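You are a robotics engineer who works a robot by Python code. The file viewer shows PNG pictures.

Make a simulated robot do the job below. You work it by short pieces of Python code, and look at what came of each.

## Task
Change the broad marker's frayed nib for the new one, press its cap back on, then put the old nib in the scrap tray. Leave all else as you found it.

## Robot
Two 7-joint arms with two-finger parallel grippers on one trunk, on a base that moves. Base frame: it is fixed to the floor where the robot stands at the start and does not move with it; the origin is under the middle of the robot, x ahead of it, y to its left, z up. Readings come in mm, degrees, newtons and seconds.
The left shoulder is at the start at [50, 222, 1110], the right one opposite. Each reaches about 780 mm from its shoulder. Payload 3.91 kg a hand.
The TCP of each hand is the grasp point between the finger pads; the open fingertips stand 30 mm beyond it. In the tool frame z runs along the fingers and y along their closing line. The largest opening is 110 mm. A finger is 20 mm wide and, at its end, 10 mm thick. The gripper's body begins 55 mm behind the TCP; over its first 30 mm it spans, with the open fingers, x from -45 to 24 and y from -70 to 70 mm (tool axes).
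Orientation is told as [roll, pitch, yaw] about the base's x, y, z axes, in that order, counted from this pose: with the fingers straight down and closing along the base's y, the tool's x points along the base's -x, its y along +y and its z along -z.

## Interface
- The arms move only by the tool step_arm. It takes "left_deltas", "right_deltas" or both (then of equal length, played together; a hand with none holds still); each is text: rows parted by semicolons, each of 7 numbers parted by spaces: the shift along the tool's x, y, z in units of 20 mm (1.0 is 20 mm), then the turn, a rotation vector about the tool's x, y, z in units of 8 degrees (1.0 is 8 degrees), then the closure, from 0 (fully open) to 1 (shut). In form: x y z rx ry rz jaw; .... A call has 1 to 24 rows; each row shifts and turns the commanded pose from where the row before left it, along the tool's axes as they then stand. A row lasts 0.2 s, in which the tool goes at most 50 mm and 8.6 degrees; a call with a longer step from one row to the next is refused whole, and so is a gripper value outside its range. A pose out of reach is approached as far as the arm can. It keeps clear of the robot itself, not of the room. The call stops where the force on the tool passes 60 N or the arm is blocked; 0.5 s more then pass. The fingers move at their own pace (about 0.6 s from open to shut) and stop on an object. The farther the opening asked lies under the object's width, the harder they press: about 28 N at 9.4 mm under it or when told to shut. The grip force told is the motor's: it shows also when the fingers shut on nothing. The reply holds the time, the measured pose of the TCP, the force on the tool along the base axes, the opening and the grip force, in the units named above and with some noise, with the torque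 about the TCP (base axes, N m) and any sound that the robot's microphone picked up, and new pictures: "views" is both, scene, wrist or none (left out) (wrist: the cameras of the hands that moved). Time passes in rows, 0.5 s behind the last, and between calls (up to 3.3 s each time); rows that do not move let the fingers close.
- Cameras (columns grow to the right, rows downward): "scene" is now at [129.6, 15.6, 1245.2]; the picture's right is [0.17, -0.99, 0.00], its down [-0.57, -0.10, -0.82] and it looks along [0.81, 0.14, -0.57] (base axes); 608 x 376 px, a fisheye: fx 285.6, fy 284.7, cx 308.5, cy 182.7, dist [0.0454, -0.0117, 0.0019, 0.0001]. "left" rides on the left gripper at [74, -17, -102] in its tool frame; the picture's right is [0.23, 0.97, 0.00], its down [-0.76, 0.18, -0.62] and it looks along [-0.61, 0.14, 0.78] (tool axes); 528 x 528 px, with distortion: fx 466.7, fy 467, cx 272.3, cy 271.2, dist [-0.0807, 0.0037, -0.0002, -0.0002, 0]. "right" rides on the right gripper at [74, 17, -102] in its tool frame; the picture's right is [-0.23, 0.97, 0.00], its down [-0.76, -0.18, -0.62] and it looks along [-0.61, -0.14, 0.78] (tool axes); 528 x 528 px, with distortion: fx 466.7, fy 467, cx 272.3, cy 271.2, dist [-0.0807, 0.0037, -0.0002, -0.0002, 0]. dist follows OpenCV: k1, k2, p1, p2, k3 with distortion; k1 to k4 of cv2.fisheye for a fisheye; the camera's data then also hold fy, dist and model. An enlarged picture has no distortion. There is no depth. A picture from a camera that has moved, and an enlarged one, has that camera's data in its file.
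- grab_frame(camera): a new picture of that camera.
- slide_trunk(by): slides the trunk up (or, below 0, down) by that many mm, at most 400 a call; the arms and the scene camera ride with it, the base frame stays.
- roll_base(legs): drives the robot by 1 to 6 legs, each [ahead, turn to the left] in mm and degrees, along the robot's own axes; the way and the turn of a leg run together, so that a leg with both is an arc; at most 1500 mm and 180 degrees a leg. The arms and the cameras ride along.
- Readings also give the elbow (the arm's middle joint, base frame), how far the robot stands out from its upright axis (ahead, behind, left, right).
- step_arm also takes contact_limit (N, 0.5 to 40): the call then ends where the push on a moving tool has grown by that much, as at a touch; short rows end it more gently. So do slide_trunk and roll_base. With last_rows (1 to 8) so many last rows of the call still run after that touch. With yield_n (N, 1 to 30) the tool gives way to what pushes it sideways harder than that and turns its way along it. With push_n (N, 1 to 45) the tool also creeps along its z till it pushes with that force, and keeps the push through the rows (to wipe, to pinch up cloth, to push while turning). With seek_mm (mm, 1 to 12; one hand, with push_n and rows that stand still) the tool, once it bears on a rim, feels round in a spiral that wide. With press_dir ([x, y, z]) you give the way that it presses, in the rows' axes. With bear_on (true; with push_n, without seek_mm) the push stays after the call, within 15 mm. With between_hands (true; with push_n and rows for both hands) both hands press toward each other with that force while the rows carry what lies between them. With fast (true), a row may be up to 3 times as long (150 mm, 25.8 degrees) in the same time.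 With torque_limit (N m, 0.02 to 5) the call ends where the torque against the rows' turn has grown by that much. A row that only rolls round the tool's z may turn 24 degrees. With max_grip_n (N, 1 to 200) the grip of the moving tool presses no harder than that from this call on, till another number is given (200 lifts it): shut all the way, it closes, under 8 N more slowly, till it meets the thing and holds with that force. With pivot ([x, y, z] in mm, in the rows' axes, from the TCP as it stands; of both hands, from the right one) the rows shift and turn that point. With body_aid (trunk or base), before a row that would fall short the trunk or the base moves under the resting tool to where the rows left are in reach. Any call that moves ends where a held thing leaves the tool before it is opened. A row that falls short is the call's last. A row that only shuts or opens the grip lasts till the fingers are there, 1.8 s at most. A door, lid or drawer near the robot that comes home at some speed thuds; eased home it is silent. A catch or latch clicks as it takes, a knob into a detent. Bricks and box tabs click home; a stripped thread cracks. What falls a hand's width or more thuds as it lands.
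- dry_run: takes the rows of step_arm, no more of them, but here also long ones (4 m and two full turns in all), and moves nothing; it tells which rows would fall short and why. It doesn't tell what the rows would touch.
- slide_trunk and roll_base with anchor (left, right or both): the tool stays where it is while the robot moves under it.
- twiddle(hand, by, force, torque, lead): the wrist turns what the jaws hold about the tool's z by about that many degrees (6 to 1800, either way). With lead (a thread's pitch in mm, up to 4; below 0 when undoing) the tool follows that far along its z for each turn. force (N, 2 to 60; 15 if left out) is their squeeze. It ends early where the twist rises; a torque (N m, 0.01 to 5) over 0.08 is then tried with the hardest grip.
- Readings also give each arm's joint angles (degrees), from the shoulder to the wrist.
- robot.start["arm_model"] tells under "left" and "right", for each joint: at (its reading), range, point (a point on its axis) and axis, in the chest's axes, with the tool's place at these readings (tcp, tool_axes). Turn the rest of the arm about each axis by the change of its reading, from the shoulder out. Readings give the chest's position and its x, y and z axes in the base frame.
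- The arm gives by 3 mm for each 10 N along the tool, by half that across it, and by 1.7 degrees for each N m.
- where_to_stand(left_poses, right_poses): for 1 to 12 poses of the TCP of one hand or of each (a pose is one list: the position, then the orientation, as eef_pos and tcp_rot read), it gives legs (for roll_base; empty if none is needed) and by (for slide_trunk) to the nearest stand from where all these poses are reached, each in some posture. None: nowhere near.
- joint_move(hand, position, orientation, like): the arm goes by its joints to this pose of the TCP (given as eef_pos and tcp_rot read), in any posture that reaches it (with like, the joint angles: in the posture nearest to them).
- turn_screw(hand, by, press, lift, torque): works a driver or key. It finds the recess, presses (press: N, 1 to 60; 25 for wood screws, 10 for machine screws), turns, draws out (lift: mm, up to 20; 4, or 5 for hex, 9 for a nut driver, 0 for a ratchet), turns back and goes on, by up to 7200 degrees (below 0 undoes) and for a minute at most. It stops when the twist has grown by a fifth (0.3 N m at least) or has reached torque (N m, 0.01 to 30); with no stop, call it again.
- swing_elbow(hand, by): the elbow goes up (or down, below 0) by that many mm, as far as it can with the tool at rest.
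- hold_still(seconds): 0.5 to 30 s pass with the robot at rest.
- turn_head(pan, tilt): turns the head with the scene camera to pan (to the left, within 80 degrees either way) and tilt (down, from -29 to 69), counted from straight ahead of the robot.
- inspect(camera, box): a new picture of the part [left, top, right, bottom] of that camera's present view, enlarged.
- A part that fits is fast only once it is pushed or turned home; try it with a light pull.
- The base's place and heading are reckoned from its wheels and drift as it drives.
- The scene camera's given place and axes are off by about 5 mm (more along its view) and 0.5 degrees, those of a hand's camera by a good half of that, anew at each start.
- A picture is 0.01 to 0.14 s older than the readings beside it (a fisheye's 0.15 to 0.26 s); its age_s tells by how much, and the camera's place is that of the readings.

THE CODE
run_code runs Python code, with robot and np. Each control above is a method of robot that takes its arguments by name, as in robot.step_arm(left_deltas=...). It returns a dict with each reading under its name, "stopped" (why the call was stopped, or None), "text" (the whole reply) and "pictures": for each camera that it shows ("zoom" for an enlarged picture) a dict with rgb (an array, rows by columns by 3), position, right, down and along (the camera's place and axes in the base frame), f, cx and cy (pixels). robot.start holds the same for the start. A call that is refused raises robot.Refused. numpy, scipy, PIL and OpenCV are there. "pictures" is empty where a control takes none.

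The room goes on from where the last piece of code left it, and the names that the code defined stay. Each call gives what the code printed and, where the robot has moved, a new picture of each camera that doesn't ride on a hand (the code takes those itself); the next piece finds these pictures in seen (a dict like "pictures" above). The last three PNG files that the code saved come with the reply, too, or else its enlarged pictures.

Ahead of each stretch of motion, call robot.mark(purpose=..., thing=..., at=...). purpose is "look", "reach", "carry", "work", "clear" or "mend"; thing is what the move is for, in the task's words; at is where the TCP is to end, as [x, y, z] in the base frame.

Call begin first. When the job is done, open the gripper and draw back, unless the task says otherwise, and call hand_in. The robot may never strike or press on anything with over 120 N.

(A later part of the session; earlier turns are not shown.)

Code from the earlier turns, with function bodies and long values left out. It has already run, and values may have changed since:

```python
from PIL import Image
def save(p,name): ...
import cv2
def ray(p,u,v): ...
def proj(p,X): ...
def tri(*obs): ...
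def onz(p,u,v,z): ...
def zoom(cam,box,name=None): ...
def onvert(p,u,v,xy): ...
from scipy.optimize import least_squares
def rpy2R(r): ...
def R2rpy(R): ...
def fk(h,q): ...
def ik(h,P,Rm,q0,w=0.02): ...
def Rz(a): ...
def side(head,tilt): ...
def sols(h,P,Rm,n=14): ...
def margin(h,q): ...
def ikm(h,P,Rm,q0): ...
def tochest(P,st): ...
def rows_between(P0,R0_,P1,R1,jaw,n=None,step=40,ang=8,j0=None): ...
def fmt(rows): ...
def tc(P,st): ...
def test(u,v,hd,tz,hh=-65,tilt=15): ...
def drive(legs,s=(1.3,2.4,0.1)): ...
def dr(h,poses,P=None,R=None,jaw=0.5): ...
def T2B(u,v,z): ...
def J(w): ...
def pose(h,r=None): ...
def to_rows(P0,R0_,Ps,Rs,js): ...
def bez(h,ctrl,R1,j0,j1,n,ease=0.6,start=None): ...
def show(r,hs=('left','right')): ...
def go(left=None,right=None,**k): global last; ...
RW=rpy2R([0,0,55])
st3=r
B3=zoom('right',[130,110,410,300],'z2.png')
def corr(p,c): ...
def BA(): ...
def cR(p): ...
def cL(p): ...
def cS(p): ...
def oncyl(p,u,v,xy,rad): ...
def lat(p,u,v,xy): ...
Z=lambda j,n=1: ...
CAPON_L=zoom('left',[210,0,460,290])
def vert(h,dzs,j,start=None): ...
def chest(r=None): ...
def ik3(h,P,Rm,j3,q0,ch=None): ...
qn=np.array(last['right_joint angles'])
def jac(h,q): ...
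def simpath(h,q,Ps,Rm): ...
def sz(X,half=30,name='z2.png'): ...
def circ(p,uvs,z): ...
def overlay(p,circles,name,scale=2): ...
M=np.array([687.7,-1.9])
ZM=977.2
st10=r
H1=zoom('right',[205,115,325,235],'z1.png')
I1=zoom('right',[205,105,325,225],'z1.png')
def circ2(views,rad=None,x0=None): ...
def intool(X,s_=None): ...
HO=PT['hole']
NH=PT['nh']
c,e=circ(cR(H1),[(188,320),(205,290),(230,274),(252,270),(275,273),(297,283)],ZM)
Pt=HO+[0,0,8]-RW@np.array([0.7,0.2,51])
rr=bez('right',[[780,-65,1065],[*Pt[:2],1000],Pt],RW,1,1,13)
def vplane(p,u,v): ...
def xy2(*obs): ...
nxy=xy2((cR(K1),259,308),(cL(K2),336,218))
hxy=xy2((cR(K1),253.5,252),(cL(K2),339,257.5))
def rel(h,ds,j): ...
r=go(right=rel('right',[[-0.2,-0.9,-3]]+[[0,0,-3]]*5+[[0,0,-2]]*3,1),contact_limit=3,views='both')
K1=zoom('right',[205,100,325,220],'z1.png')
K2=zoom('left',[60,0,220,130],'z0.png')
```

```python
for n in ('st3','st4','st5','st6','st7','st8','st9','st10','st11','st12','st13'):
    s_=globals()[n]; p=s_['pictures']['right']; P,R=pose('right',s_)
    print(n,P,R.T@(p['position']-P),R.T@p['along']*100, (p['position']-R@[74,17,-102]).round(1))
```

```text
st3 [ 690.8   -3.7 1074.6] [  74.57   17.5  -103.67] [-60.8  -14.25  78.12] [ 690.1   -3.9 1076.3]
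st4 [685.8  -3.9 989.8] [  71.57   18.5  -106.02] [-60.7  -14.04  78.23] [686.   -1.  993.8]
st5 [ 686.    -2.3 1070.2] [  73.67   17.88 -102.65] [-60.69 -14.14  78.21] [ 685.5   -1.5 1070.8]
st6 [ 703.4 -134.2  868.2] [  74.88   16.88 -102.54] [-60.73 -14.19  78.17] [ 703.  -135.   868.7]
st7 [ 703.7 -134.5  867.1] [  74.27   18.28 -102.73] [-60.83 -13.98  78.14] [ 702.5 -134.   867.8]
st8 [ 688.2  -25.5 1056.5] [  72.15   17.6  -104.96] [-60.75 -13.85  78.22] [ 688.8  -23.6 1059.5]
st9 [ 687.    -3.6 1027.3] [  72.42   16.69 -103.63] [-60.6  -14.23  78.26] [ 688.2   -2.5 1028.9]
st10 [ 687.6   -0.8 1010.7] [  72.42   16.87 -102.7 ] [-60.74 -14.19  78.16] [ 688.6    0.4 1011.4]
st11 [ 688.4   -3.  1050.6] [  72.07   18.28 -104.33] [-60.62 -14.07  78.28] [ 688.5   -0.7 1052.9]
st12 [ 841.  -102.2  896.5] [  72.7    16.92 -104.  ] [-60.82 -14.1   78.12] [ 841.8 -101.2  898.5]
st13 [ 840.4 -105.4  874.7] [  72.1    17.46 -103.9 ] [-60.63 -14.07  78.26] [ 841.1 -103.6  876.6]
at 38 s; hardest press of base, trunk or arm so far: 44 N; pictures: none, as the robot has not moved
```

```python
robot.mark(purpose='clear',thing='frayed nib',at=[840.8,-104,875])
r=go(right=Z(J(26),2))
start=(np.array([840.9,-104.0,874.9]),pose('right')[1])
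robot.mark(purpose='reach',thing='new nib',at=[834.0,-44.0,876])
rr=bez('right',[[840.9,-104,922],[834,-44,922],[834.0,-44.0,876]],RW,J(26),J(26),9,start=start)
# clearance check of the hop
P=start[0].copy()
for row in rr: P=P+RW@np.array(row[:3])*20; print(P.round(1),end=' ')
```

```text
t 39.1 stopped None chest z 1110.0
  left [687.6, -4.0, 891.4] [0.6, 78.0, 127.3] F [0.5, 0.3, 0.9] T [0.0, -0.02, 0.01] w 27.2 g 28.4
  right [842.6, -103.9, 874.7] [0.1, -0.1, 54.9] F [0.0, -0.4, -0.5] T [0.0, 0.02, 0.0] w 25.6 g 0.1
  > left_mean force: [0.27, -0.15, -0.16]
  > right_mean force: [0.19, 0.28, 0.16]
  > right joints allow a turn about the tool's z of: [250.0, -100.0]
  > hardest press of base, trunk or arm so far: 44 N
  > stops so far: 2
[ 840.8 -103.6  881.6] [ 840.5 -100.9  891.5] [839.7 -93.9 902.1] [838.3 -81.6 909.2] [836.6 -67.  909.5] [835.1 -54.5 902.9] [834.3 -47.1 892.5] [834.  -44.4 882.6] [833.9 -44.  875.9]
at 39 s; hardest press of base, trunk or arm so far: 44 N; pictures: scene
```

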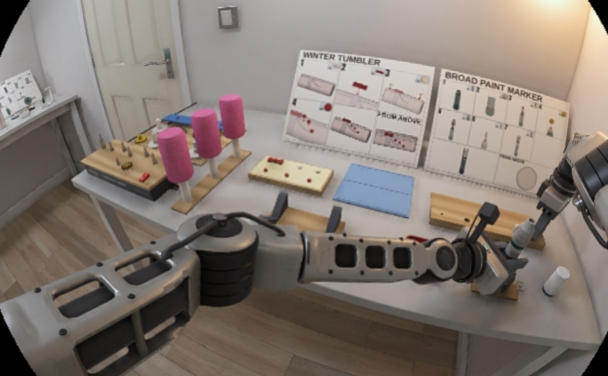

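```python
r=go(right=rr,views='both'); st14=r; print(r['right_joint angles'])
K1=zoom('right',[195,110,335,250],'z1.png')
K2=zoom('left',[30,0,200,140],'z0.png')
```

```text
t 41.3 stopped None chest z 1110.0
  left [687.6, -4.0, 891.4] [0.5, 78.0, 127.3] F [1.0, 0.7, 0.1] T [-0.06, -0.03, 0.02] w 27.2 g 28.1
  right [834.0, -43.2, 877.0] [-0.1, 0.4, 55.3] F [0.7, 0.7, -0.5] T [0.04, 0.0, -0.03] w 25.6 g 0.2
  > right joints allow a turn about the tool's z of: [240.0, -100.0]
  > hardest press of base, trunk or arm so far: 44 N
  > stops so far: 2
[97.4, 0.0, 122.3, 44.3, -119.6, -73.9, -72.4]
at 41 s; hardest press of base, trunk or arm so far: 44 N; pictures: scene, z1.png, z0.png
```

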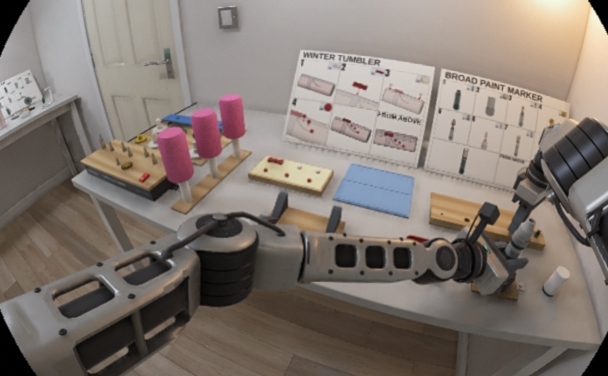

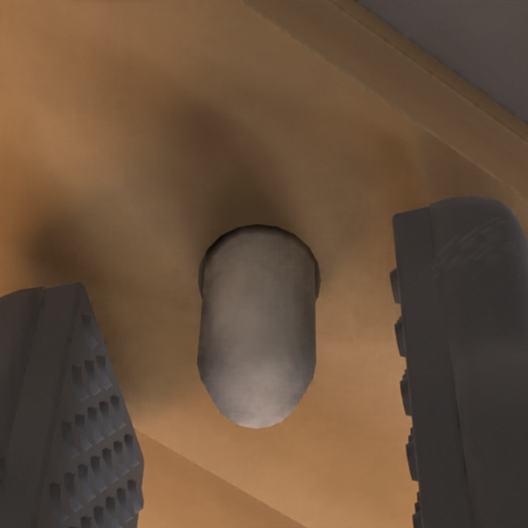

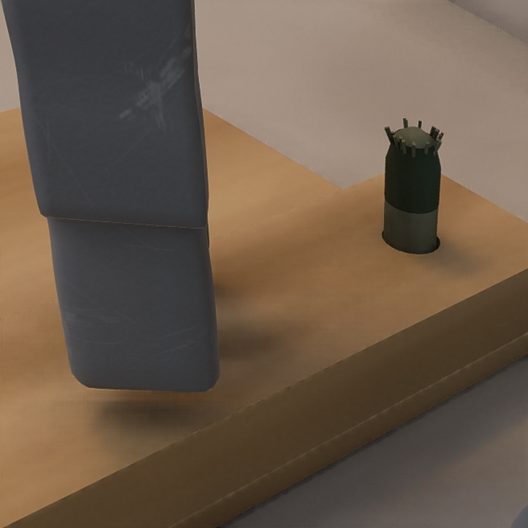

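```python
P3,R3_=pose('right',st3); q=cR(B3)
MOUNT=dict(position=R3_.T@(q['position']-P3),right=R3_.T@q['right'],down=R3_.T@q['down'],along=R3_.T@q['along'])
def tR(p): return {**p,**MOUNT}
print(MOUNT)
for z in (36,37,38,39): print(z,circ(tR(K1),[(198,277),(207,250),(230,230),(259,224),(290,231),(312,252),(320,278),(316,297),(202,297)],z))
print('old nib in hand',[circ(tR(I1),[(199,283),(207,255),(228,237),(259,229),(288,236),(310,256),(319,283)],z)[0] for z in (48,50,52)])
print('old top',lat(cL(K2),413,127,HO[:2]),lat(cL(K2),411,239,HO[:2]))
P,R=pose('right'); print('tip',onvert(cL(K2),145,390,(P+R@[0,22,30])[:2]))
```

```text
{'position': array([  76.09,   20.37, -104.62]), 'right': array([-0.23,  0.97,  0.  ]), 'down': array([-0.76, -0.18, -0.63]), 'along': array([-0.61, -0.14,  0.78])}
36 (array([3.2 , 0.33, 5.49]), np.float64(0.05059118423961273))
37 (array([2.68, 0.19, 5.53]), np.float64(0.050950963253394654))
38 (array([2.16, 0.04, 5.57]), np.float64(0.05131074210651221))
39 (array([ 1.65, -0.1 ,  5.61]), np.float64(0.051670521746963516))
old nib in hand [array([2.51, 0.03, 4.95]), array([ 1.55, -0.24,  5.01]), array([ 0.58, -0.5 ,  5.08])]
old top (1.53, 859.8) (1.04, 838.1)
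tip [817.5 -28.2 845.5]
at 41 s; hardest press of base, trunk or arm so far: 44 N; pictures: none, as the robot has not moved
```

```python
robot.mark(purpose='reach',thing='new nib',at=[833.2,-44.4,876.5])
r=go(right=[[1.5/20,0,0.5/20,0,0,0,J(20)]]+Z(1,1),max_grip_n=20)
if 7<r['right_width']<11:
    robot.mark(purpose='carry',thing='new nib',at=[*M,1036])
    r=go(right=vert('right',[3,6,10,18,24,16],1),views='both'); st15=r; print(r['right_joint angles'])
    N1=zoom('right',[205,105,325,225],'z1.png')
    q0=np.array(r['right_joint angles'])
    VIA=np.array([704,-45,1055.])
    for j3 in (120,129,136,143): print(ik3('right',VIA,RW,j3,qn)[0])
    q1=ik3('right',VIA,RW,143,qn)[0]; c,A=chest()
    for s in np.linspace(0,1,7):
        p,R,_=fk('right',q0+(q1-q0)*s); print((A@p+c).round(0),R2rpy(A@R).round(1))
```

```text
t 42.4 stopped None chest z 1109.6
  left [687.6, -3.9, 891.3] [0.6, 78.0, 127.3] F [-0.1, 0.3, 0.6] T [0.0, 0.0, -0.02] w 27.2 g 28.0
  right [833.8, -44.2, 877.2] [-0.1, 0.4, 55.3] F [0.1, 0.7, 0.1] T [0.02, 0.0, -0.02] w 8.7 g 19.3
  > right joints allow a turn about the tool's z of: [240.0, -100.0]
  > hardest press of base, trunk or arm so far: 44 N
  > stops so far: 2
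t 44.1 stopped None chest z 1109.6
  left [687.5, -4.0, 891.4] [0.6, 77.9, 127.4] F [0.3, 0.9, 1.1] T [0.02, 0.0, -0.02] w 27.2 g 27.8
  right [834.4, -44.8, 952.8] [-0.1, 0.4, 55.3] F [0.3, 0.7, 0.1] T [-0.01, -0.03, -0.02] w 8.7 g 18.9
  > right joints allow a turn about the tool's z of: [240.0, -100.0]
  > hardest press of base, trunk or arm so far: 44 N
  > stops so far: 2
[105.2, -0.9, 119.9, 45.3, -122.3, -81.1, -72.4]
[ 129.74  -21.36  120.     89.14 -127.38  -79.98  -88.87]
[ 135.61  -17.55  129.     89.14 -135.25  -74.78  -84.18]
[ 139.88  -13.78  136.     89.14 -142.26  -70.98  -79.66]
[ 143.81   -9.26  143.     89.14 -150.22  -67.58  -74.22]
[834. -44. 954.] [-0.1  0.4 55.2]
[823. -51. 980.] [-0.8 -0.8 52.9]
[ 806.  -54. 1002.] [-0.9 -1.5 51.5]
[ 786.  -55. 1020.] [-0.7 -1.7 51. ]
[ 761.  -53. 1034.] [-0.4 -1.6 51.4]
[ 734.  -49. 1046.] [-0.1 -1.  52.8]
[ 704.  -45. 1055.] [-0. -0. 55.]
at 44 s; hardest press of base, trunk or arm so far: 44 N; pictures: scene, z1.png
```

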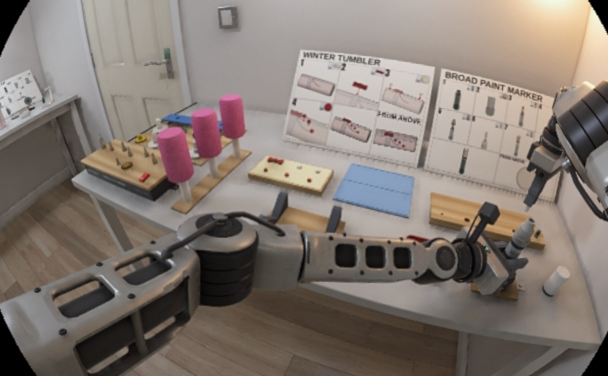

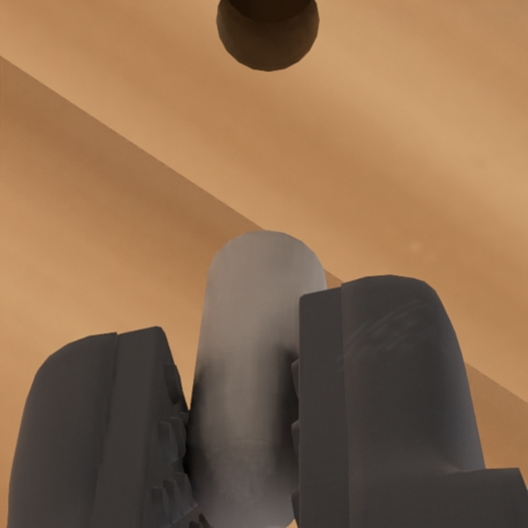

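```python
VIA=np.array([704,-50,1052.]); q1=ik3('right',VIA,RW,143,qn)[0]; print(q1)
last=robot.joint_move(hand='right',position=list(map(float,VIA)),orientation=[0,0,55],like=list(map(float,q1))); show(last); print(last['right_joint angles'])
print(simpath('right',last['right_joint angles'],np.linspace(last['right_eef_pos'],[*M,1009],20),RW).round(1))
```

```text
[ 143.77   -8.54  143.     89.46 -150.6   -66.89  -74.64]
t 45.9 stopped None chest z 1110.0
  left [687.5, -4.0, 891.4] [0.6, 77.9, 127.4] F [0.1, -0.4, -0.1] T [0.02, -0.02, -0.03] w 27.2 g 27.5
  right [702.5, -49.9, 1051.9] [-0.3, 0.0, 54.9] F [0.4, 0.1, 0.0] T [0.02, -0.03, 0.0] w 8.7 g 19.0
  > hardest press of base, trunk or arm so far: 44 N
  > stops so far: 2
[140.3, -12.8, 137.0, 89.7, -143.4, -69.5, -79.4]
[ 138.8  -18.9  142.5   96.  -138.3  -63.5  -77.2]
at 46 s; hardest press of base, trunk or arm so far: 44 N; pictures: scene
```

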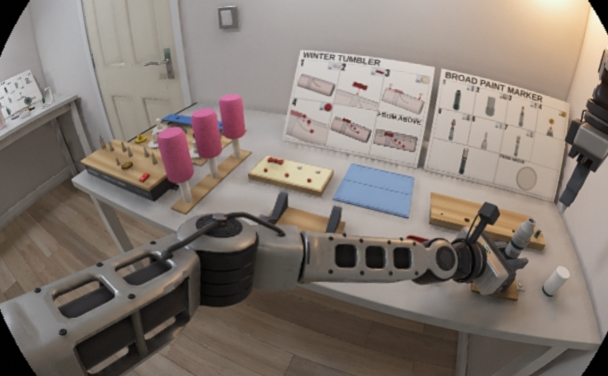

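```python
NEWB=[(208,281),(214,256),(235,237),(266,230),(297,237),(318,256),(327,284)]
print([circ(tR(N1),NEWB,z)[0] for z in (50,52,54)])
start=((VIA+np.array(last['right_eef_pos']))/2,RW)
rr=bez('right',[[*M,1054],[687.7,-1.2,1036]],RW,1,1,6,start=start)
r=go(right=rr,views='both'); st16=r; print(r['right_joint angles'])
O1=zoom('right',[205,105,325,225],'z1.png')
O2=sz([*M,985],half=25)
```

```text
[array([1.39, 0.41, 5.  ]), array([0.43, 0.16, 5.06]), array([-0.54, -0.1 ,  5.13])]
t 47.5 stopped None chest z 1109.6
  left [687.6, -4.0, 891.3] [0.5, 78.0, 127.2] F [0.3, -0.5, 0.6] T [-0.01, -0.01, -0.04] w 27.2 g 27.7
  right [688.9, -0.3, 1036.7] [-0.2, 0.1, 54.9] F [-0.8, 0.1, 0.1] T [0.03, 0.0, 0.01] w 8.7 g 19.3
  > right joints allow a turn about the tool's z of: [10.0, -100.0]
  > hardest press of base, trunk or arm so far: 44 N
  > stops so far: 2
[138.8, -21.7, 137.6, 93.7, -136.4, -69.7, -78.1]
at 47 s; hardest press of base, trunk or arm so far: 44 N; pictures: scene, z1.png, z2.png
```

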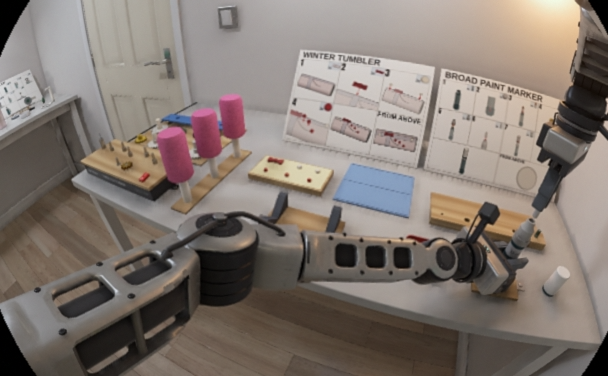

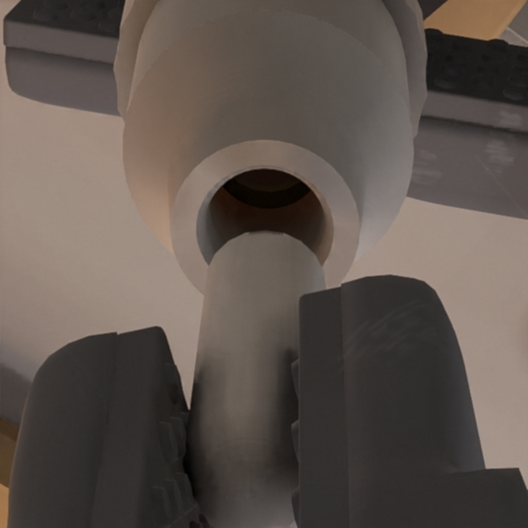

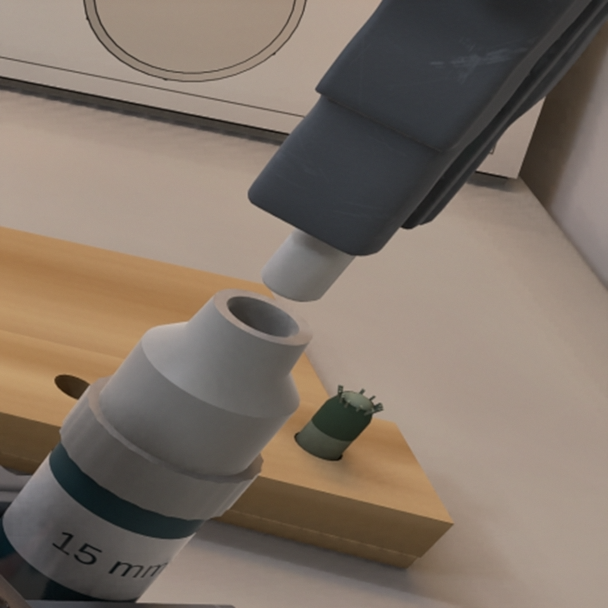

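```python
last=robot.swing_elbow(hand='right',by=15); show(last); print(last['right_joint angles'])
O1=zoom('right',[205,105,325,225],'z1.png')
O2=sz([*M,985],half=25)
```

```text
t 48.1 stopped None chest z 1110.4
  left [687.5, -4.0, 891.3] [0.5, 78.0, 127.3] F [1.1, -0.6, 0.4] T [0.04, -0.05, 0.01] w 27.2 g 27.7
  right [688.0, -0.2, 1035.4] [-0.2, 0.1, 54.9] F [-0.4, -0.5, 0.3] T [-0.02, 0.0, 0.01] w 8.7 g 19.3
  > hardest press of base, trunk or arm so far: 44 N
  > stops so far: 2
[142.0, -17.8, 143.4, 93.8, -142.4, -66.4, -74.1]
at 48 s; hardest press of base, trunk or arm so far: 44 N; pictures: scene, z1.png, z2.png
```

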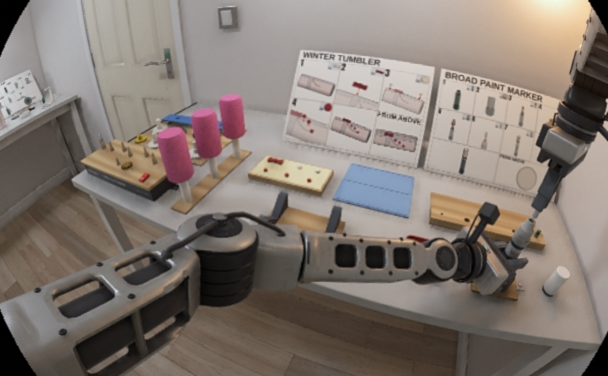

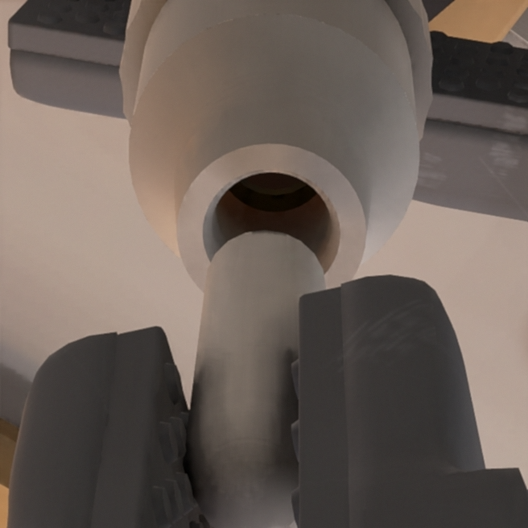

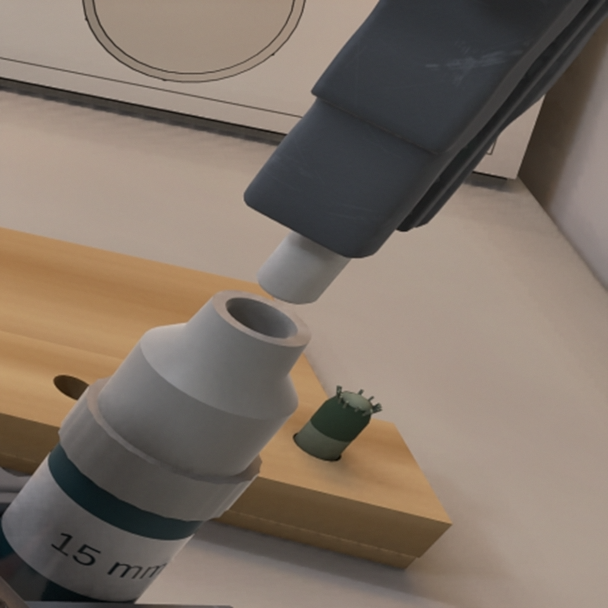

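```python
def cen(p,uvs,z,rad=None):
    X=np.array([ (lambda o,d:o+d*(z-o[2])/d[2])(*ray(p,*uv)) for uv in uvs])[:,:2]
    c=circ(p,uvs,z)[0]
    if rad: c=least_squares(lambda a:np.linalg.norm(X-a,axis=1)-rad,c[:2]).x
    return proj(p,[c[0],c[1],z])
nR=cen(cR(O1),[(207,281),(213,256),(234,237),(265,230),(296,237),(317,256),(326,284)],984)
nS=cen(cS(O2),[(258,278),(263,291),(280,301),(298,304),(314,301),(320,294)],984,5.0)
mR=(271.5,236.5); mS=(261.5,319.5)
print(nR,nS)
a=tri((cR(O1),*nR),(cS(O2),*nS)); b=tri((cR(O1),*mR),(cS(O2),*mS)); print(a,b,b[0]-a[0])
print(xy2((cR(O1),*mR),(cS(O2),*mS))-xy2((cR(O1),*nR),(cS(O2),*nS)))
print([lat(cS(O2),*uv,M) for uv in [(260,273),(289,234),(320,295),(349,259),(214,298),(309,341),(227,303),(297,335)]])
print([lat(cR(O1),*uv,M) for uv in [(206,285),(326,284),(198,350),(190,410),(176,236),(367,236)]])
```

```text
[265.79 285.23] [286.89 289.18]
(array([688.4,  -2.6, 986.2]), [1.1, 1.1]) (array([688. ,  -2.5, 977.5]), [1.0, 1.0]) [-0.4  0.1 -8.7]
[-0.25  0.24]
[(3.57, 986.9), (3.79, 997.7), (-5.93, 988.1), (-5.85, 998.1), (6.92, 977.0), (-9.18, 977.6), (4.75, 977.2), (-7.14, 977.6)]
[(-5.75, 989.9), (4.1, 988.7), (-5.95, 1001.0), (-6.16, 1010.3), (-8.62, 982.1), (7.68, 980.7)]
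at 48 s; hardest press of base, trunk or arm so far: 44 N; pictures: none, as the robot has not moved
```

```python
robot.mark(purpose='work',thing='new nib',at=[*M,1010])
r=go(right=rel('right',[[-0.25,0.2,-4]]+[[0,0,-4]]*4+[[0,0,-2]]*5,1),contact_limit=12,views='both'); st17=r; print(r['right_joint angles'])
Q1=zoom('right',[205,115,325,235],'z1.png')
Q2=sz([*M,985],half=25)
```

```text
t 50.3 stopped None chest z 1110.1
  left [687.6, -4.0, 891.3] [0.6, 77.9, 127.5] F [1.9, -0.7, -1.3] T [-0.01, 0.04, 0.01] w 27.2 g 28.2
  right [687.8, -0.6, 1009.5] [-0.3, 0.1, 54.9] F [-1.9, 0.9, 8.9] T [-0.03, 0.09, 0.01] w 8.7 g 19.1
  > right joints allow a turn about the tool's z of: [30.0, -90.0]
  > heard: snap
  > hardest press of base, trunk or arm so far: 44 N
  > stops so far: 2
[138.2, -19.6, 141.6, 95.6, -137.6, -64.1, -77.3]
at 50 s; hardest press of base, trunk or arm so far: 44 N; pictures: scene, z1.png, z2.png
```

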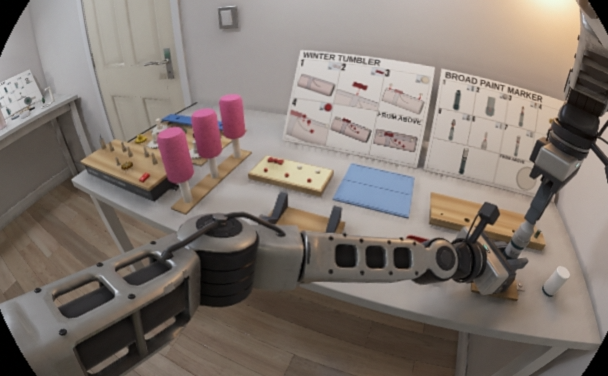

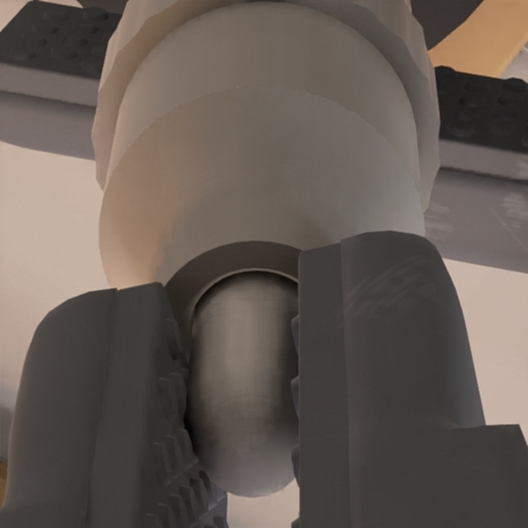

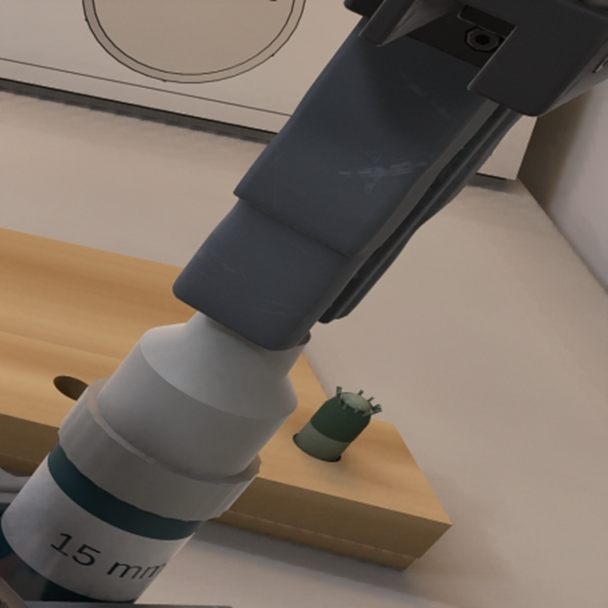

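```python
robot.mark(purpose='work',thing='new nib',at=[*M,1010.5])
r=go(right=vert('right',[2.2,1.5],1)+Z(1,3),views='wrist'); print(r['right_joint angles'])
Q3=zoom('right',[205,115,325,235],'z1.png')
```

```text
t 51.4 stopped None chest z 1110.0
  left [687.6, -4.0, 891.3] [0.6, 77.9, 127.3] F [1.0, 0.1, -0.5] T [0.02, -0.03, 0.03] w 27.2 g 27.8
  right [687.8, -0.6, 1009.5] [-0.2, 0.1, 54.9] F [-1.0, -0.3, 2.6] T [-0.02, 0.01, -0.02] w 8.4 g 19.3
  > left_mean force: [0.84, -0.29, -0.43]
  > right_mean force: [-0.64, 0.09, 3.19]
  > right joints allow a turn about the tool's z of: [30.0, -90.0]
  > hardest press of base, trunk or arm so far: 44 N
  > stops so far: 2
[138.3, -19.7, 141.5, 95.6, -137.5, -64.2, -77.3]
at 51 s; hardest press of base, trunk or arm so far: 44 N; pictures: scene, z1.png
```

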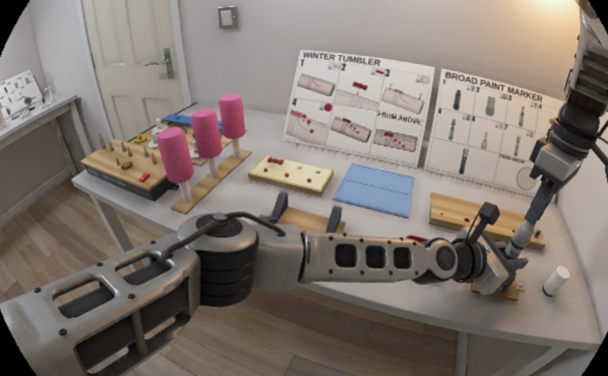

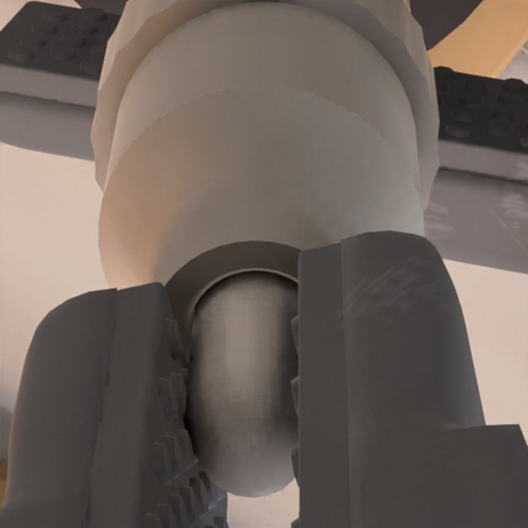

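```python
r=go(right=vert('right',[1.8,1.2],1)+Z(1,3),views='wrist'); print(r['right_joint angles'])
Q3=zoom('right',[205,115,325,235],'z1.png')
```

```text
t 52.5 stopped None chest z 1110.0
  left [687.5, -4.5, 893.0] [0.5, 78.0, 127.2] F [-0.2, 0.3, 2.6] T [0.04, 0.03, 0.0] w 27.2 g 27.9
  right [688.2, -1.7, 1012.0] [-0.2, 0.1, 54.9] F [0.2, 0.7, -2.8] T [-0.03, -0.02, -0.04] w 8.4 g 19.3
  > left_mean force: [-0.04, 0.1, 2.62]
  > right_mean force: [0.27, -0.26, -3.12]
  > right joints allow a turn about the tool's z of: [20.0, -100.0]
  > hardest press of base, trunk or arm so far: 44 N
  > stops so far: 2
[138.4, -19.7, 141.4, 95.6, -137.5, -64.4, -77.3]
at 53 s; hardest press of base, trunk or arm so far: 44 N; pictures: scene, z1.png
```

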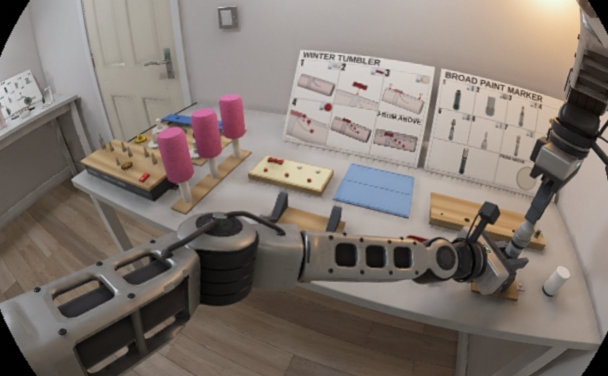

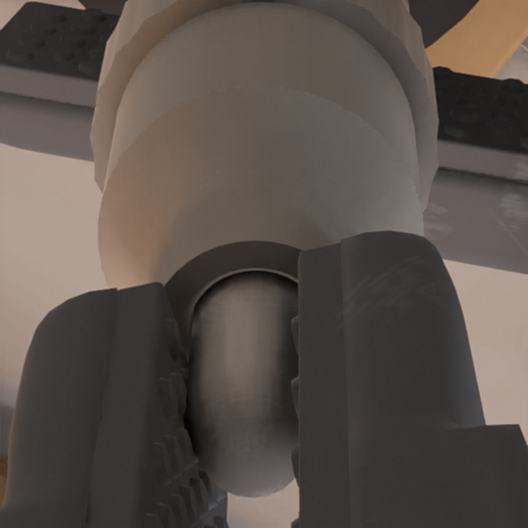

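```python
robot.mark(purpose='clear',thing='new nib',at=[*M,1030])
P0=np.array([688.0,-1.3,1012.3]); CPG=np.array([703.6,-133.6,868.5])
up=Z(J(26),1)+rel('right',[[0,0,6],[0,0,12]],J(30))
rr=bez('right',[[688,-6,1075],[703.6,-133.6,1075],[703.6,-133.6,960],CPG],RW,J(30),J(56),13,start=(P0+[0,0,18],pose('right')[1]))
P=P0.copy()
for row in up+rr: P=P+RW@np.array(row[:3])*20; print(P.round(0),round((1-row[6])*110),end=' ')
r=go(right=up[:1])
robot.mark(purpose='reach',thing="broad marker's cap",at=list(map(float,CPG)))
r=go(right=up[1:]+rr,views='both'); st18=r; print(r['right_joint angles'])
T1=zoom('right',[150,110,380,340],'z1.png')
T2=sz([*M,985],half=25)
```

```text
[ 688.   -1. 1012.] 26 [ 688.   -1. 1018.] 30 [ 688.   -1. 1030.] 30 [ 688.   -6. 1041.] 33 [ 690.  -19. 1051.] 36 [ 692.  -39. 1055.] 38 [ 695.  -62. 1051.] 41 [ 698.  -85. 1038.] 44 [ 700. -104. 1018.] 47 [ 702. -117.  993.] 50 [ 703. -126.  967.] 52 [ 703. -130.  941.] 55 [ 704. -132.  917.] 56 [ 704. -133.  896.] 56 [ 704. -133.  880.] 56 [ 704. -133.  868.] 56 t 53.1 stopped None chest z 1110.0
  left [687.0, -4.0, 891.1] [0.6, 78.0, 127.3] F [0.4, 0.5, 0.8] T [0.04, -0.06, -0.02] w 27.2 g 27.8
  right [688.9, -1.0, 1013.5] [-0.3, 0.0, 54.9] F [0.0, -0.2, 0.1] T [0.03, 0.0, -0.03] w 25.8 g 0.1
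  > left_mean force: [-0.32, -0.02, 1.71]
  > right_mean force: [0.21, 0.49, -1.31]
  > right joints allow a turn about the tool's z of: [20.0, -100.0]
  > hardest press of base, trunk or arm so far: 44 N
  > stops so far: 2
t 56.6 stopped None chest z 1108.6
  left [687.2, -3.9, 891.2] [0.6, 78.0, 127.3] F [0.5, 0.2, -0.1] T [-0.02, -0.02, -0.02] w 27.2 g 28.3
  right [703.3, -132.0, 869.7] [0.2, -0.1, 55.1] F [-0.4, -1.0, -1.6] T [0.01, -0.01, 0.04] w 55.9 g 0.0
  > right joints allow a turn about the tool's z of: [280.0, -80.0]
  > hardest press of base, trunk or arm so far: 44 N
  > stops so far: 2
[113.9, -4.2, 129.7, 92.7, -117.4, -54.9, -105.4]
at 57 s; hardest press of base, trunk or arm so far: 44 N; pictures: scene, z1.png, z2.png
```

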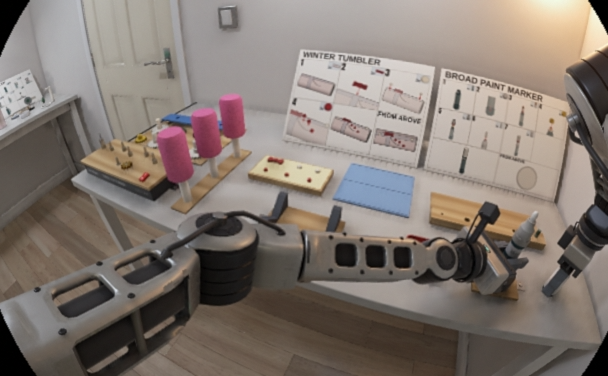

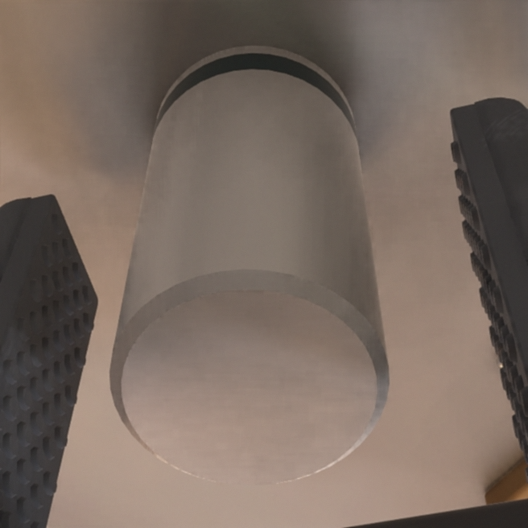

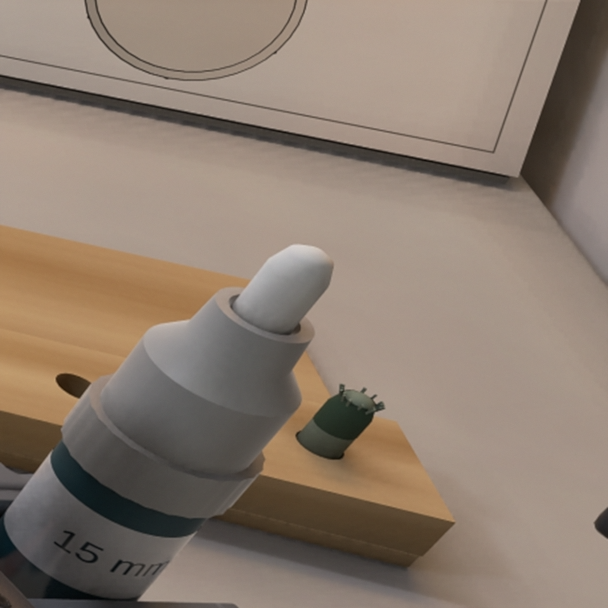

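```python
print('new nib top',lat(cS(T2),316,250,M),'mouth',lat(cS(T2),266,316,M))
for z in (-15,-13,-11): print(z,circ(tR(T1),[(121,382),(140,335),(190,300),(250,290),(310,301),(360,340),(377,385),(360,440),(320,470),(180,469),(138,432)],z))
c=circ(tR(T1),[(121,382),(140,335),(190,300),(250,290),(310,301),(360,340),(377,385),(360,440),(320,470),(180,469),(138,432)],-13)[0]
assert np.abs(c[:2]).max()<4
robot.mark(purpose='reach',thing="broad marker's cap",at=list(map(float,CPG)))
r=go(right=[[c[0]/20,c[1]/20,0,0,0,0,J(42)]]+Z(1,1),max_grip_n=200)
assert 29<r['right_width']<33
P,R=pose('right'); VIA=np.array([697,-62,1068.])
for j3 in (120,129): print(ik3('right',VIA,RW,j3,qn)[0])
robot.mark(purpose='carry',thing="broad marker's cap",at=[*M,1050])
r=go(right=bez('right',[[P[0],P[1],960],[P[0],P[1],1050],VIA],RW,1,1,11),views='wrist'); print(r['right_joint angles'])
if not r['stopped']:
    last=robot.swing_elbow(hand='right',by=36); show(last); print(last['right_joint angles'])
U1=zoom('right',[170,110,360,340],'z1.png')
```

```text
new nib top (-0.95, 995.8) mouth (-1.35, 977.3)
-15 (array([ 3.01, -0.2 , 14.19]), np.float64(0.1274536748957562))
-13 (array([ 1.38, -0.66, 14.5 ]), np.float64(0.1302980668182272))
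-11 (array([-0.25, -1.12, 14.82]), np.float64(0.13314246589558998))
t 57.2 stopped None chest z 1108.6
  left [687.1, -3.9, 891.1] [0.6, 78.0, 127.3] F [0.1, 0.5, 0.3] T [0.02, 0.02, -0.04] w 27.2 g 28.3
  right [703.5, -133.6, 868.0] [0.3, -0.3, 55.0] F [0.4, 0.6, -0.1] T [0.0, 0.0, 0.01] w 31.0 g 27.4
  > right joints allow a turn about the tool's z of: [280.0, -80.0]
  > hardest press of base, trunk or arm so far: 44 N
  > stops so far: 2
[ 132.31  -19.39  120.     89.37 -130.24  -80.25  -90.04]
[ 138.27  -15.47  129.     89.37 -138.33  -75.15  -84.95]
t 59.9 stopped None chest z 1111.3
  left [687.0, -4.1, 891.1] [0.6, 78.0, 127.3] F [-1.1, 0.2, 0.0] T [0.02, 0.02, 0.0] w 27.2 g 27.9
  right [696.6, -61.2, 1067.2] [-0.2, -0.1, 55.0] F [0.6, -0.5, -0.6] T [-0.02, 0.01, -0.02] w 31.1 g 27.3
  > right joints allow a turn about the tool's z of: [260.0, -100.0]
  > hardest press of base, trunk or arm so far: 44 N
  > stops so far: 2
[131.3, -20.3, 118.6, 89.9, -128.8, -80.7, -90.9]
t 60.7 stopped None chest z 1110.8
  left [687.0, -4.0, 891.2] [0.5, 77.9, 127.2] F [-0.3, 0.0, -1.1] T [-0.01, -0.02, -0.01] w 27.2 g 28.3
  right [697.2, -60.8, 1069.2] [-0.1, -0.1, 55.0] F [0.7, -0.2, -0.3] T [0.01, 0.01, -0.01] w 31.1 g 28.0
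  > hardest press of base, trunk or arm so far: 44 N
  > stops so far: 2
[141.1, -13.4, 133.4, 89.7, -142.6, -72.6, -82.1]
at 61 s; hardest press of base, trunk or arm so far: 44 N; pictures: scene, z1.png
```

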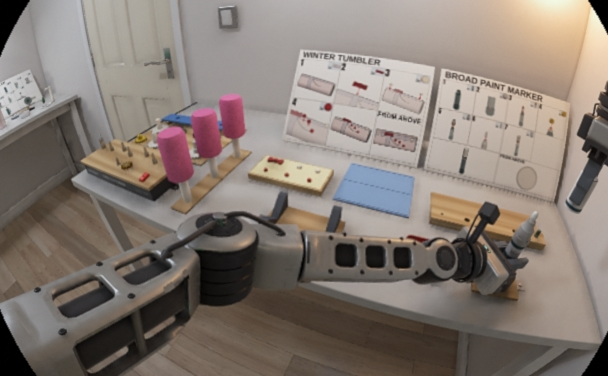

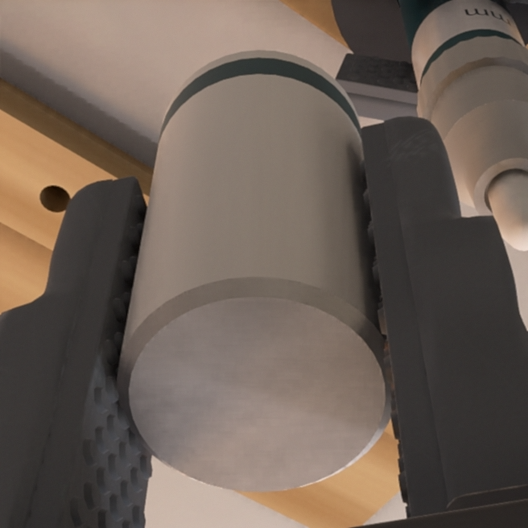

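```python
last=robot.swing_elbow(hand='right',by=26); show(last); print(last['right_joint angles'])
assert last['right_joint angles'][2]>141.5
start=((VIA+np.array(last['right_eef_pos']))/2,pose('right')[1])
rr=bez('right',[[*M,1068],[*M,1075],[687.4,-1.6,1022]],RW,1,1,8,start=start)
P=start[0].copy()
for row in rr: P=P+RW@np.array(row[:3])*20; print(P.round(0),end=' ')
r=go(right=rr,views='both'); st19=r; print(r['right_joint angles'])
V1=zoom('right',[200,70,330,200],'z1.png')
V2=sz([*M,970],half=27)
```

```text
t 61.5 stopped None chest z 1110.8
  left [687.1, -4.0, 891.1] [0.5, 77.9, 127.2] F [-0.1, -0.2, 1.3] T [0.0, 0.02, -0.04] w 27.2 g 27.7
  right [697.3, -60.8, 1069.0] [-0.2, -0.1, 55.0] F [-0.5, 0.0, -0.1] T [0.01, -0.05, -0.01] w 31.1 g 27.9
  > hardest press of base, trunk or arm so far: 44 N
  > stops so far: 2
[147.3, -6.4, 144.2, 89.8, -155.0, -67.5, -73.3]
[ 696.  -54. 1068.] [ 694.  -43. 1069.] [ 692.  -28. 1069.] [ 689.  -13. 1067.] [ 688.   -3. 1055.] [ 687.   -2. 1041.] [ 687.   -2. 1030.] [ 687.   -2. 1022.] t 63.6 stopped None chest z 1110.0
  left [687.1, -3.9, 891.1] [0.6, 78.0, 127.3] F [-0.1, -0.3, 0.6] T [-0.03, -0.02, 0.01] w 27.2 g 28.8
  right [687.0, -2.8, 1022.7] [0.3, 0.5, 55.0] F [0.5, 0.9, 0.7] T [0.02, 0.01, 0.02] w 31.0 g 27.9
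  > right joints allow a turn about the tool's z of: [30.0, -100.0]
  > hardest press of base, trunk or arm so far: 44 N
  > stops so far: 2
[139.6, -19.2, 141.6, 94.7, -139.3, -66.1, -76.4]
at 64 s; hardest press of base, trunk or arm so far: 44 N; pictures: scene, z1.png, z2.png
```

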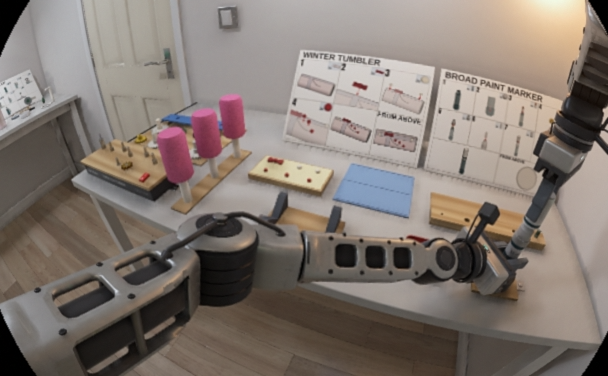

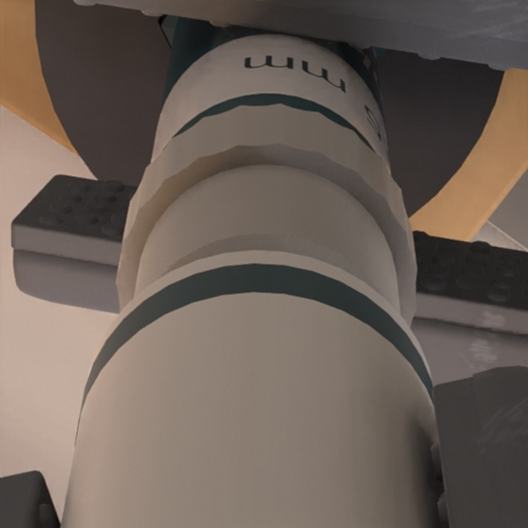

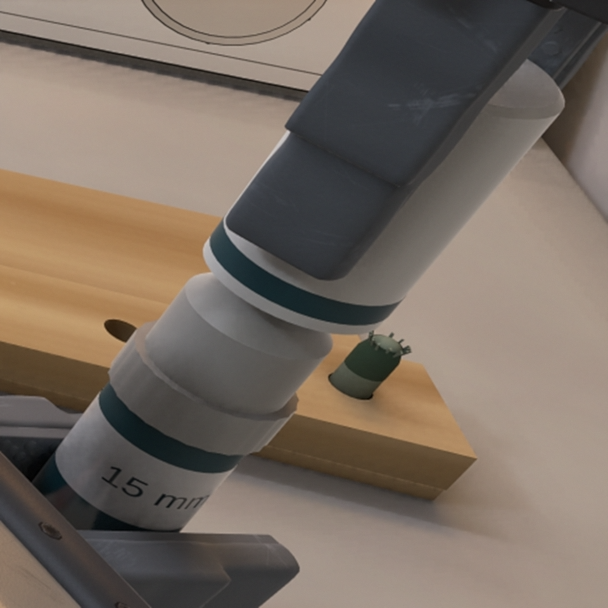

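```python
print('S cap',[lat(cS(V2),*uv,M) for uv in [(210,237),(401,304),(560,112),(270,156)]])
print('S holder',[lat(cS(V2),*uv,M) for uv in [(186,284),(331,350),(150,331),(297,396)]])
print('R cap',[lat(cR(V1),*uv,M) for uv in [(77,430),(64,520),(436,405)]])
print('R holder',[lat(cR(V1),*uv,M) for uv in [(136,280),(398,280),(117,275),(417,275)]])
print('R cap U1',[ (lambda o,d:(np.array([-d[1],d[0]])/np.linalg.norm(d[:2]))@o[:2])(*ray(tR(U1),*uv)) for uv in [(158,150),(119,365),(390,385),(363,150)]])
print(circ(cR(V1),[(85,395),(100,350),(130,312),(190,275),(258,263),(330,277),(390,318),(420,358),(433,392)],975))
print(circ(cR(V1),[(137,275),(150,235),(200,184),(268,164),(335,185),(383,238),(397,275)],941))
def crop(p,name,s=2): Image.fromarray(cv2.resize(p['rgb'],None,fx=s,fy=s,interpolation=cv2.INTER_CUBIC)).save(name)
crop(V2,'o.png')
```

```text
S cap [(14.17, 974.1), (-18.24, 979.9), (-17.24, 1033.4), (14.31, 999.0)]
S holder [(12.51, 960.0), (-14.5, 961.7), (12.56, 943.9), (-15.22, 946.9)]
R cap [(-15.97, 982.9), (-15.62, 998.2), (16.11, 975.9)]
R holder [(-13.06, 947.3), (14.05, 945.8), (-15.02, 947.9), (16.03, 946.3)]
R cap U1 [np.float64(16.535258899185298), np.float64(16.2229871523395), np.float64(-15.063668712336616), np.float64(-15.412819902258105)]
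(array([688.08,  -1.53,  16.09]), np.float64(0.07308103695568136))
(array([688.67,  -0.48,  13.76]), np.float64(0.17394479300038412))
at 64 s; hardest press of base, trunk or arm so far: 44 N; pictures: o.png
```

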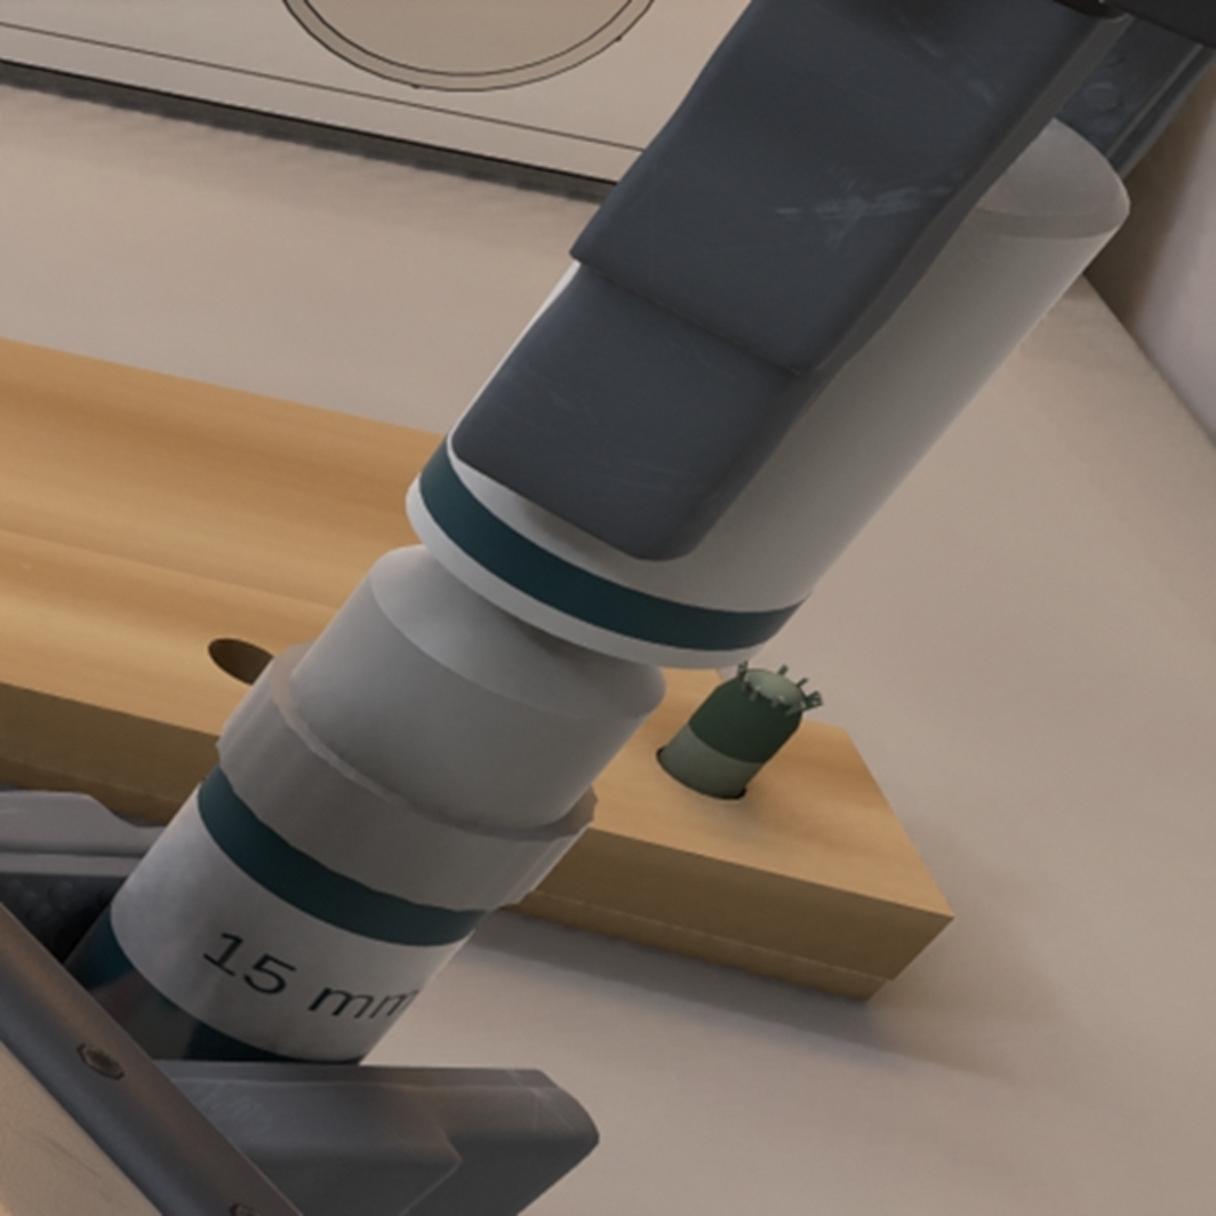

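```python
robot.mark(purpose='work',thing="broad marker's cap",at=[*M,991])
r=go(right=rel('right',[[0.4,0.9,-4]]+[[0,0,-4]]*6+[[0,0,-2.5]]*5,1),contact_limit=22,views='both'); st20=r; print(r['right_joint angles'])
W1=zoom('left',[210,0,460,290]); Image.fromarray(np.hstack([CAPON_L['rgb'],W1['rgb']])).save('z1.png')
W2=sz([*M,960],half=27)
```

```text
t 66.7 stopped stopped in row 12 (right hand): the force on the tool changed by as much as was asked; the commanded pose now lies on the row's line, as far along as the tool got chest z 1109.8
  left [687.4, -4.2, 891.1] [0.8, 78.2, 127.7] F [-2.5, 1.1, 2.0] T [-0.11, 0.02, 0.0] w 27.2 g 27.8
  right [687.8, -2.2, 992.8] [-0.1, 0.1, 55.1] F [1.0, -1.4, 2.0] T [-0.03, -0.03, -0.02] w 31.0 g 28.0
  > right joints allow a turn about the tool's z of: [30.0, -90.0]
  > heard: snap
  > hardest press of base, trunk or arm so far: 44 N
  > stops so far: 2
  > stopped in row 12 (right hand): the force on the tool changed by as much as was asked; the commanded pose now lies on the row's line, as far along as the tool got
[136.6, -19.2, 142.2, 96.5, -136.3, -61.8, -78.3]
at 67 s; hardest press of base, trunk or arm so far: 44 N; pictures: scene, z1.png, z2.png
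```

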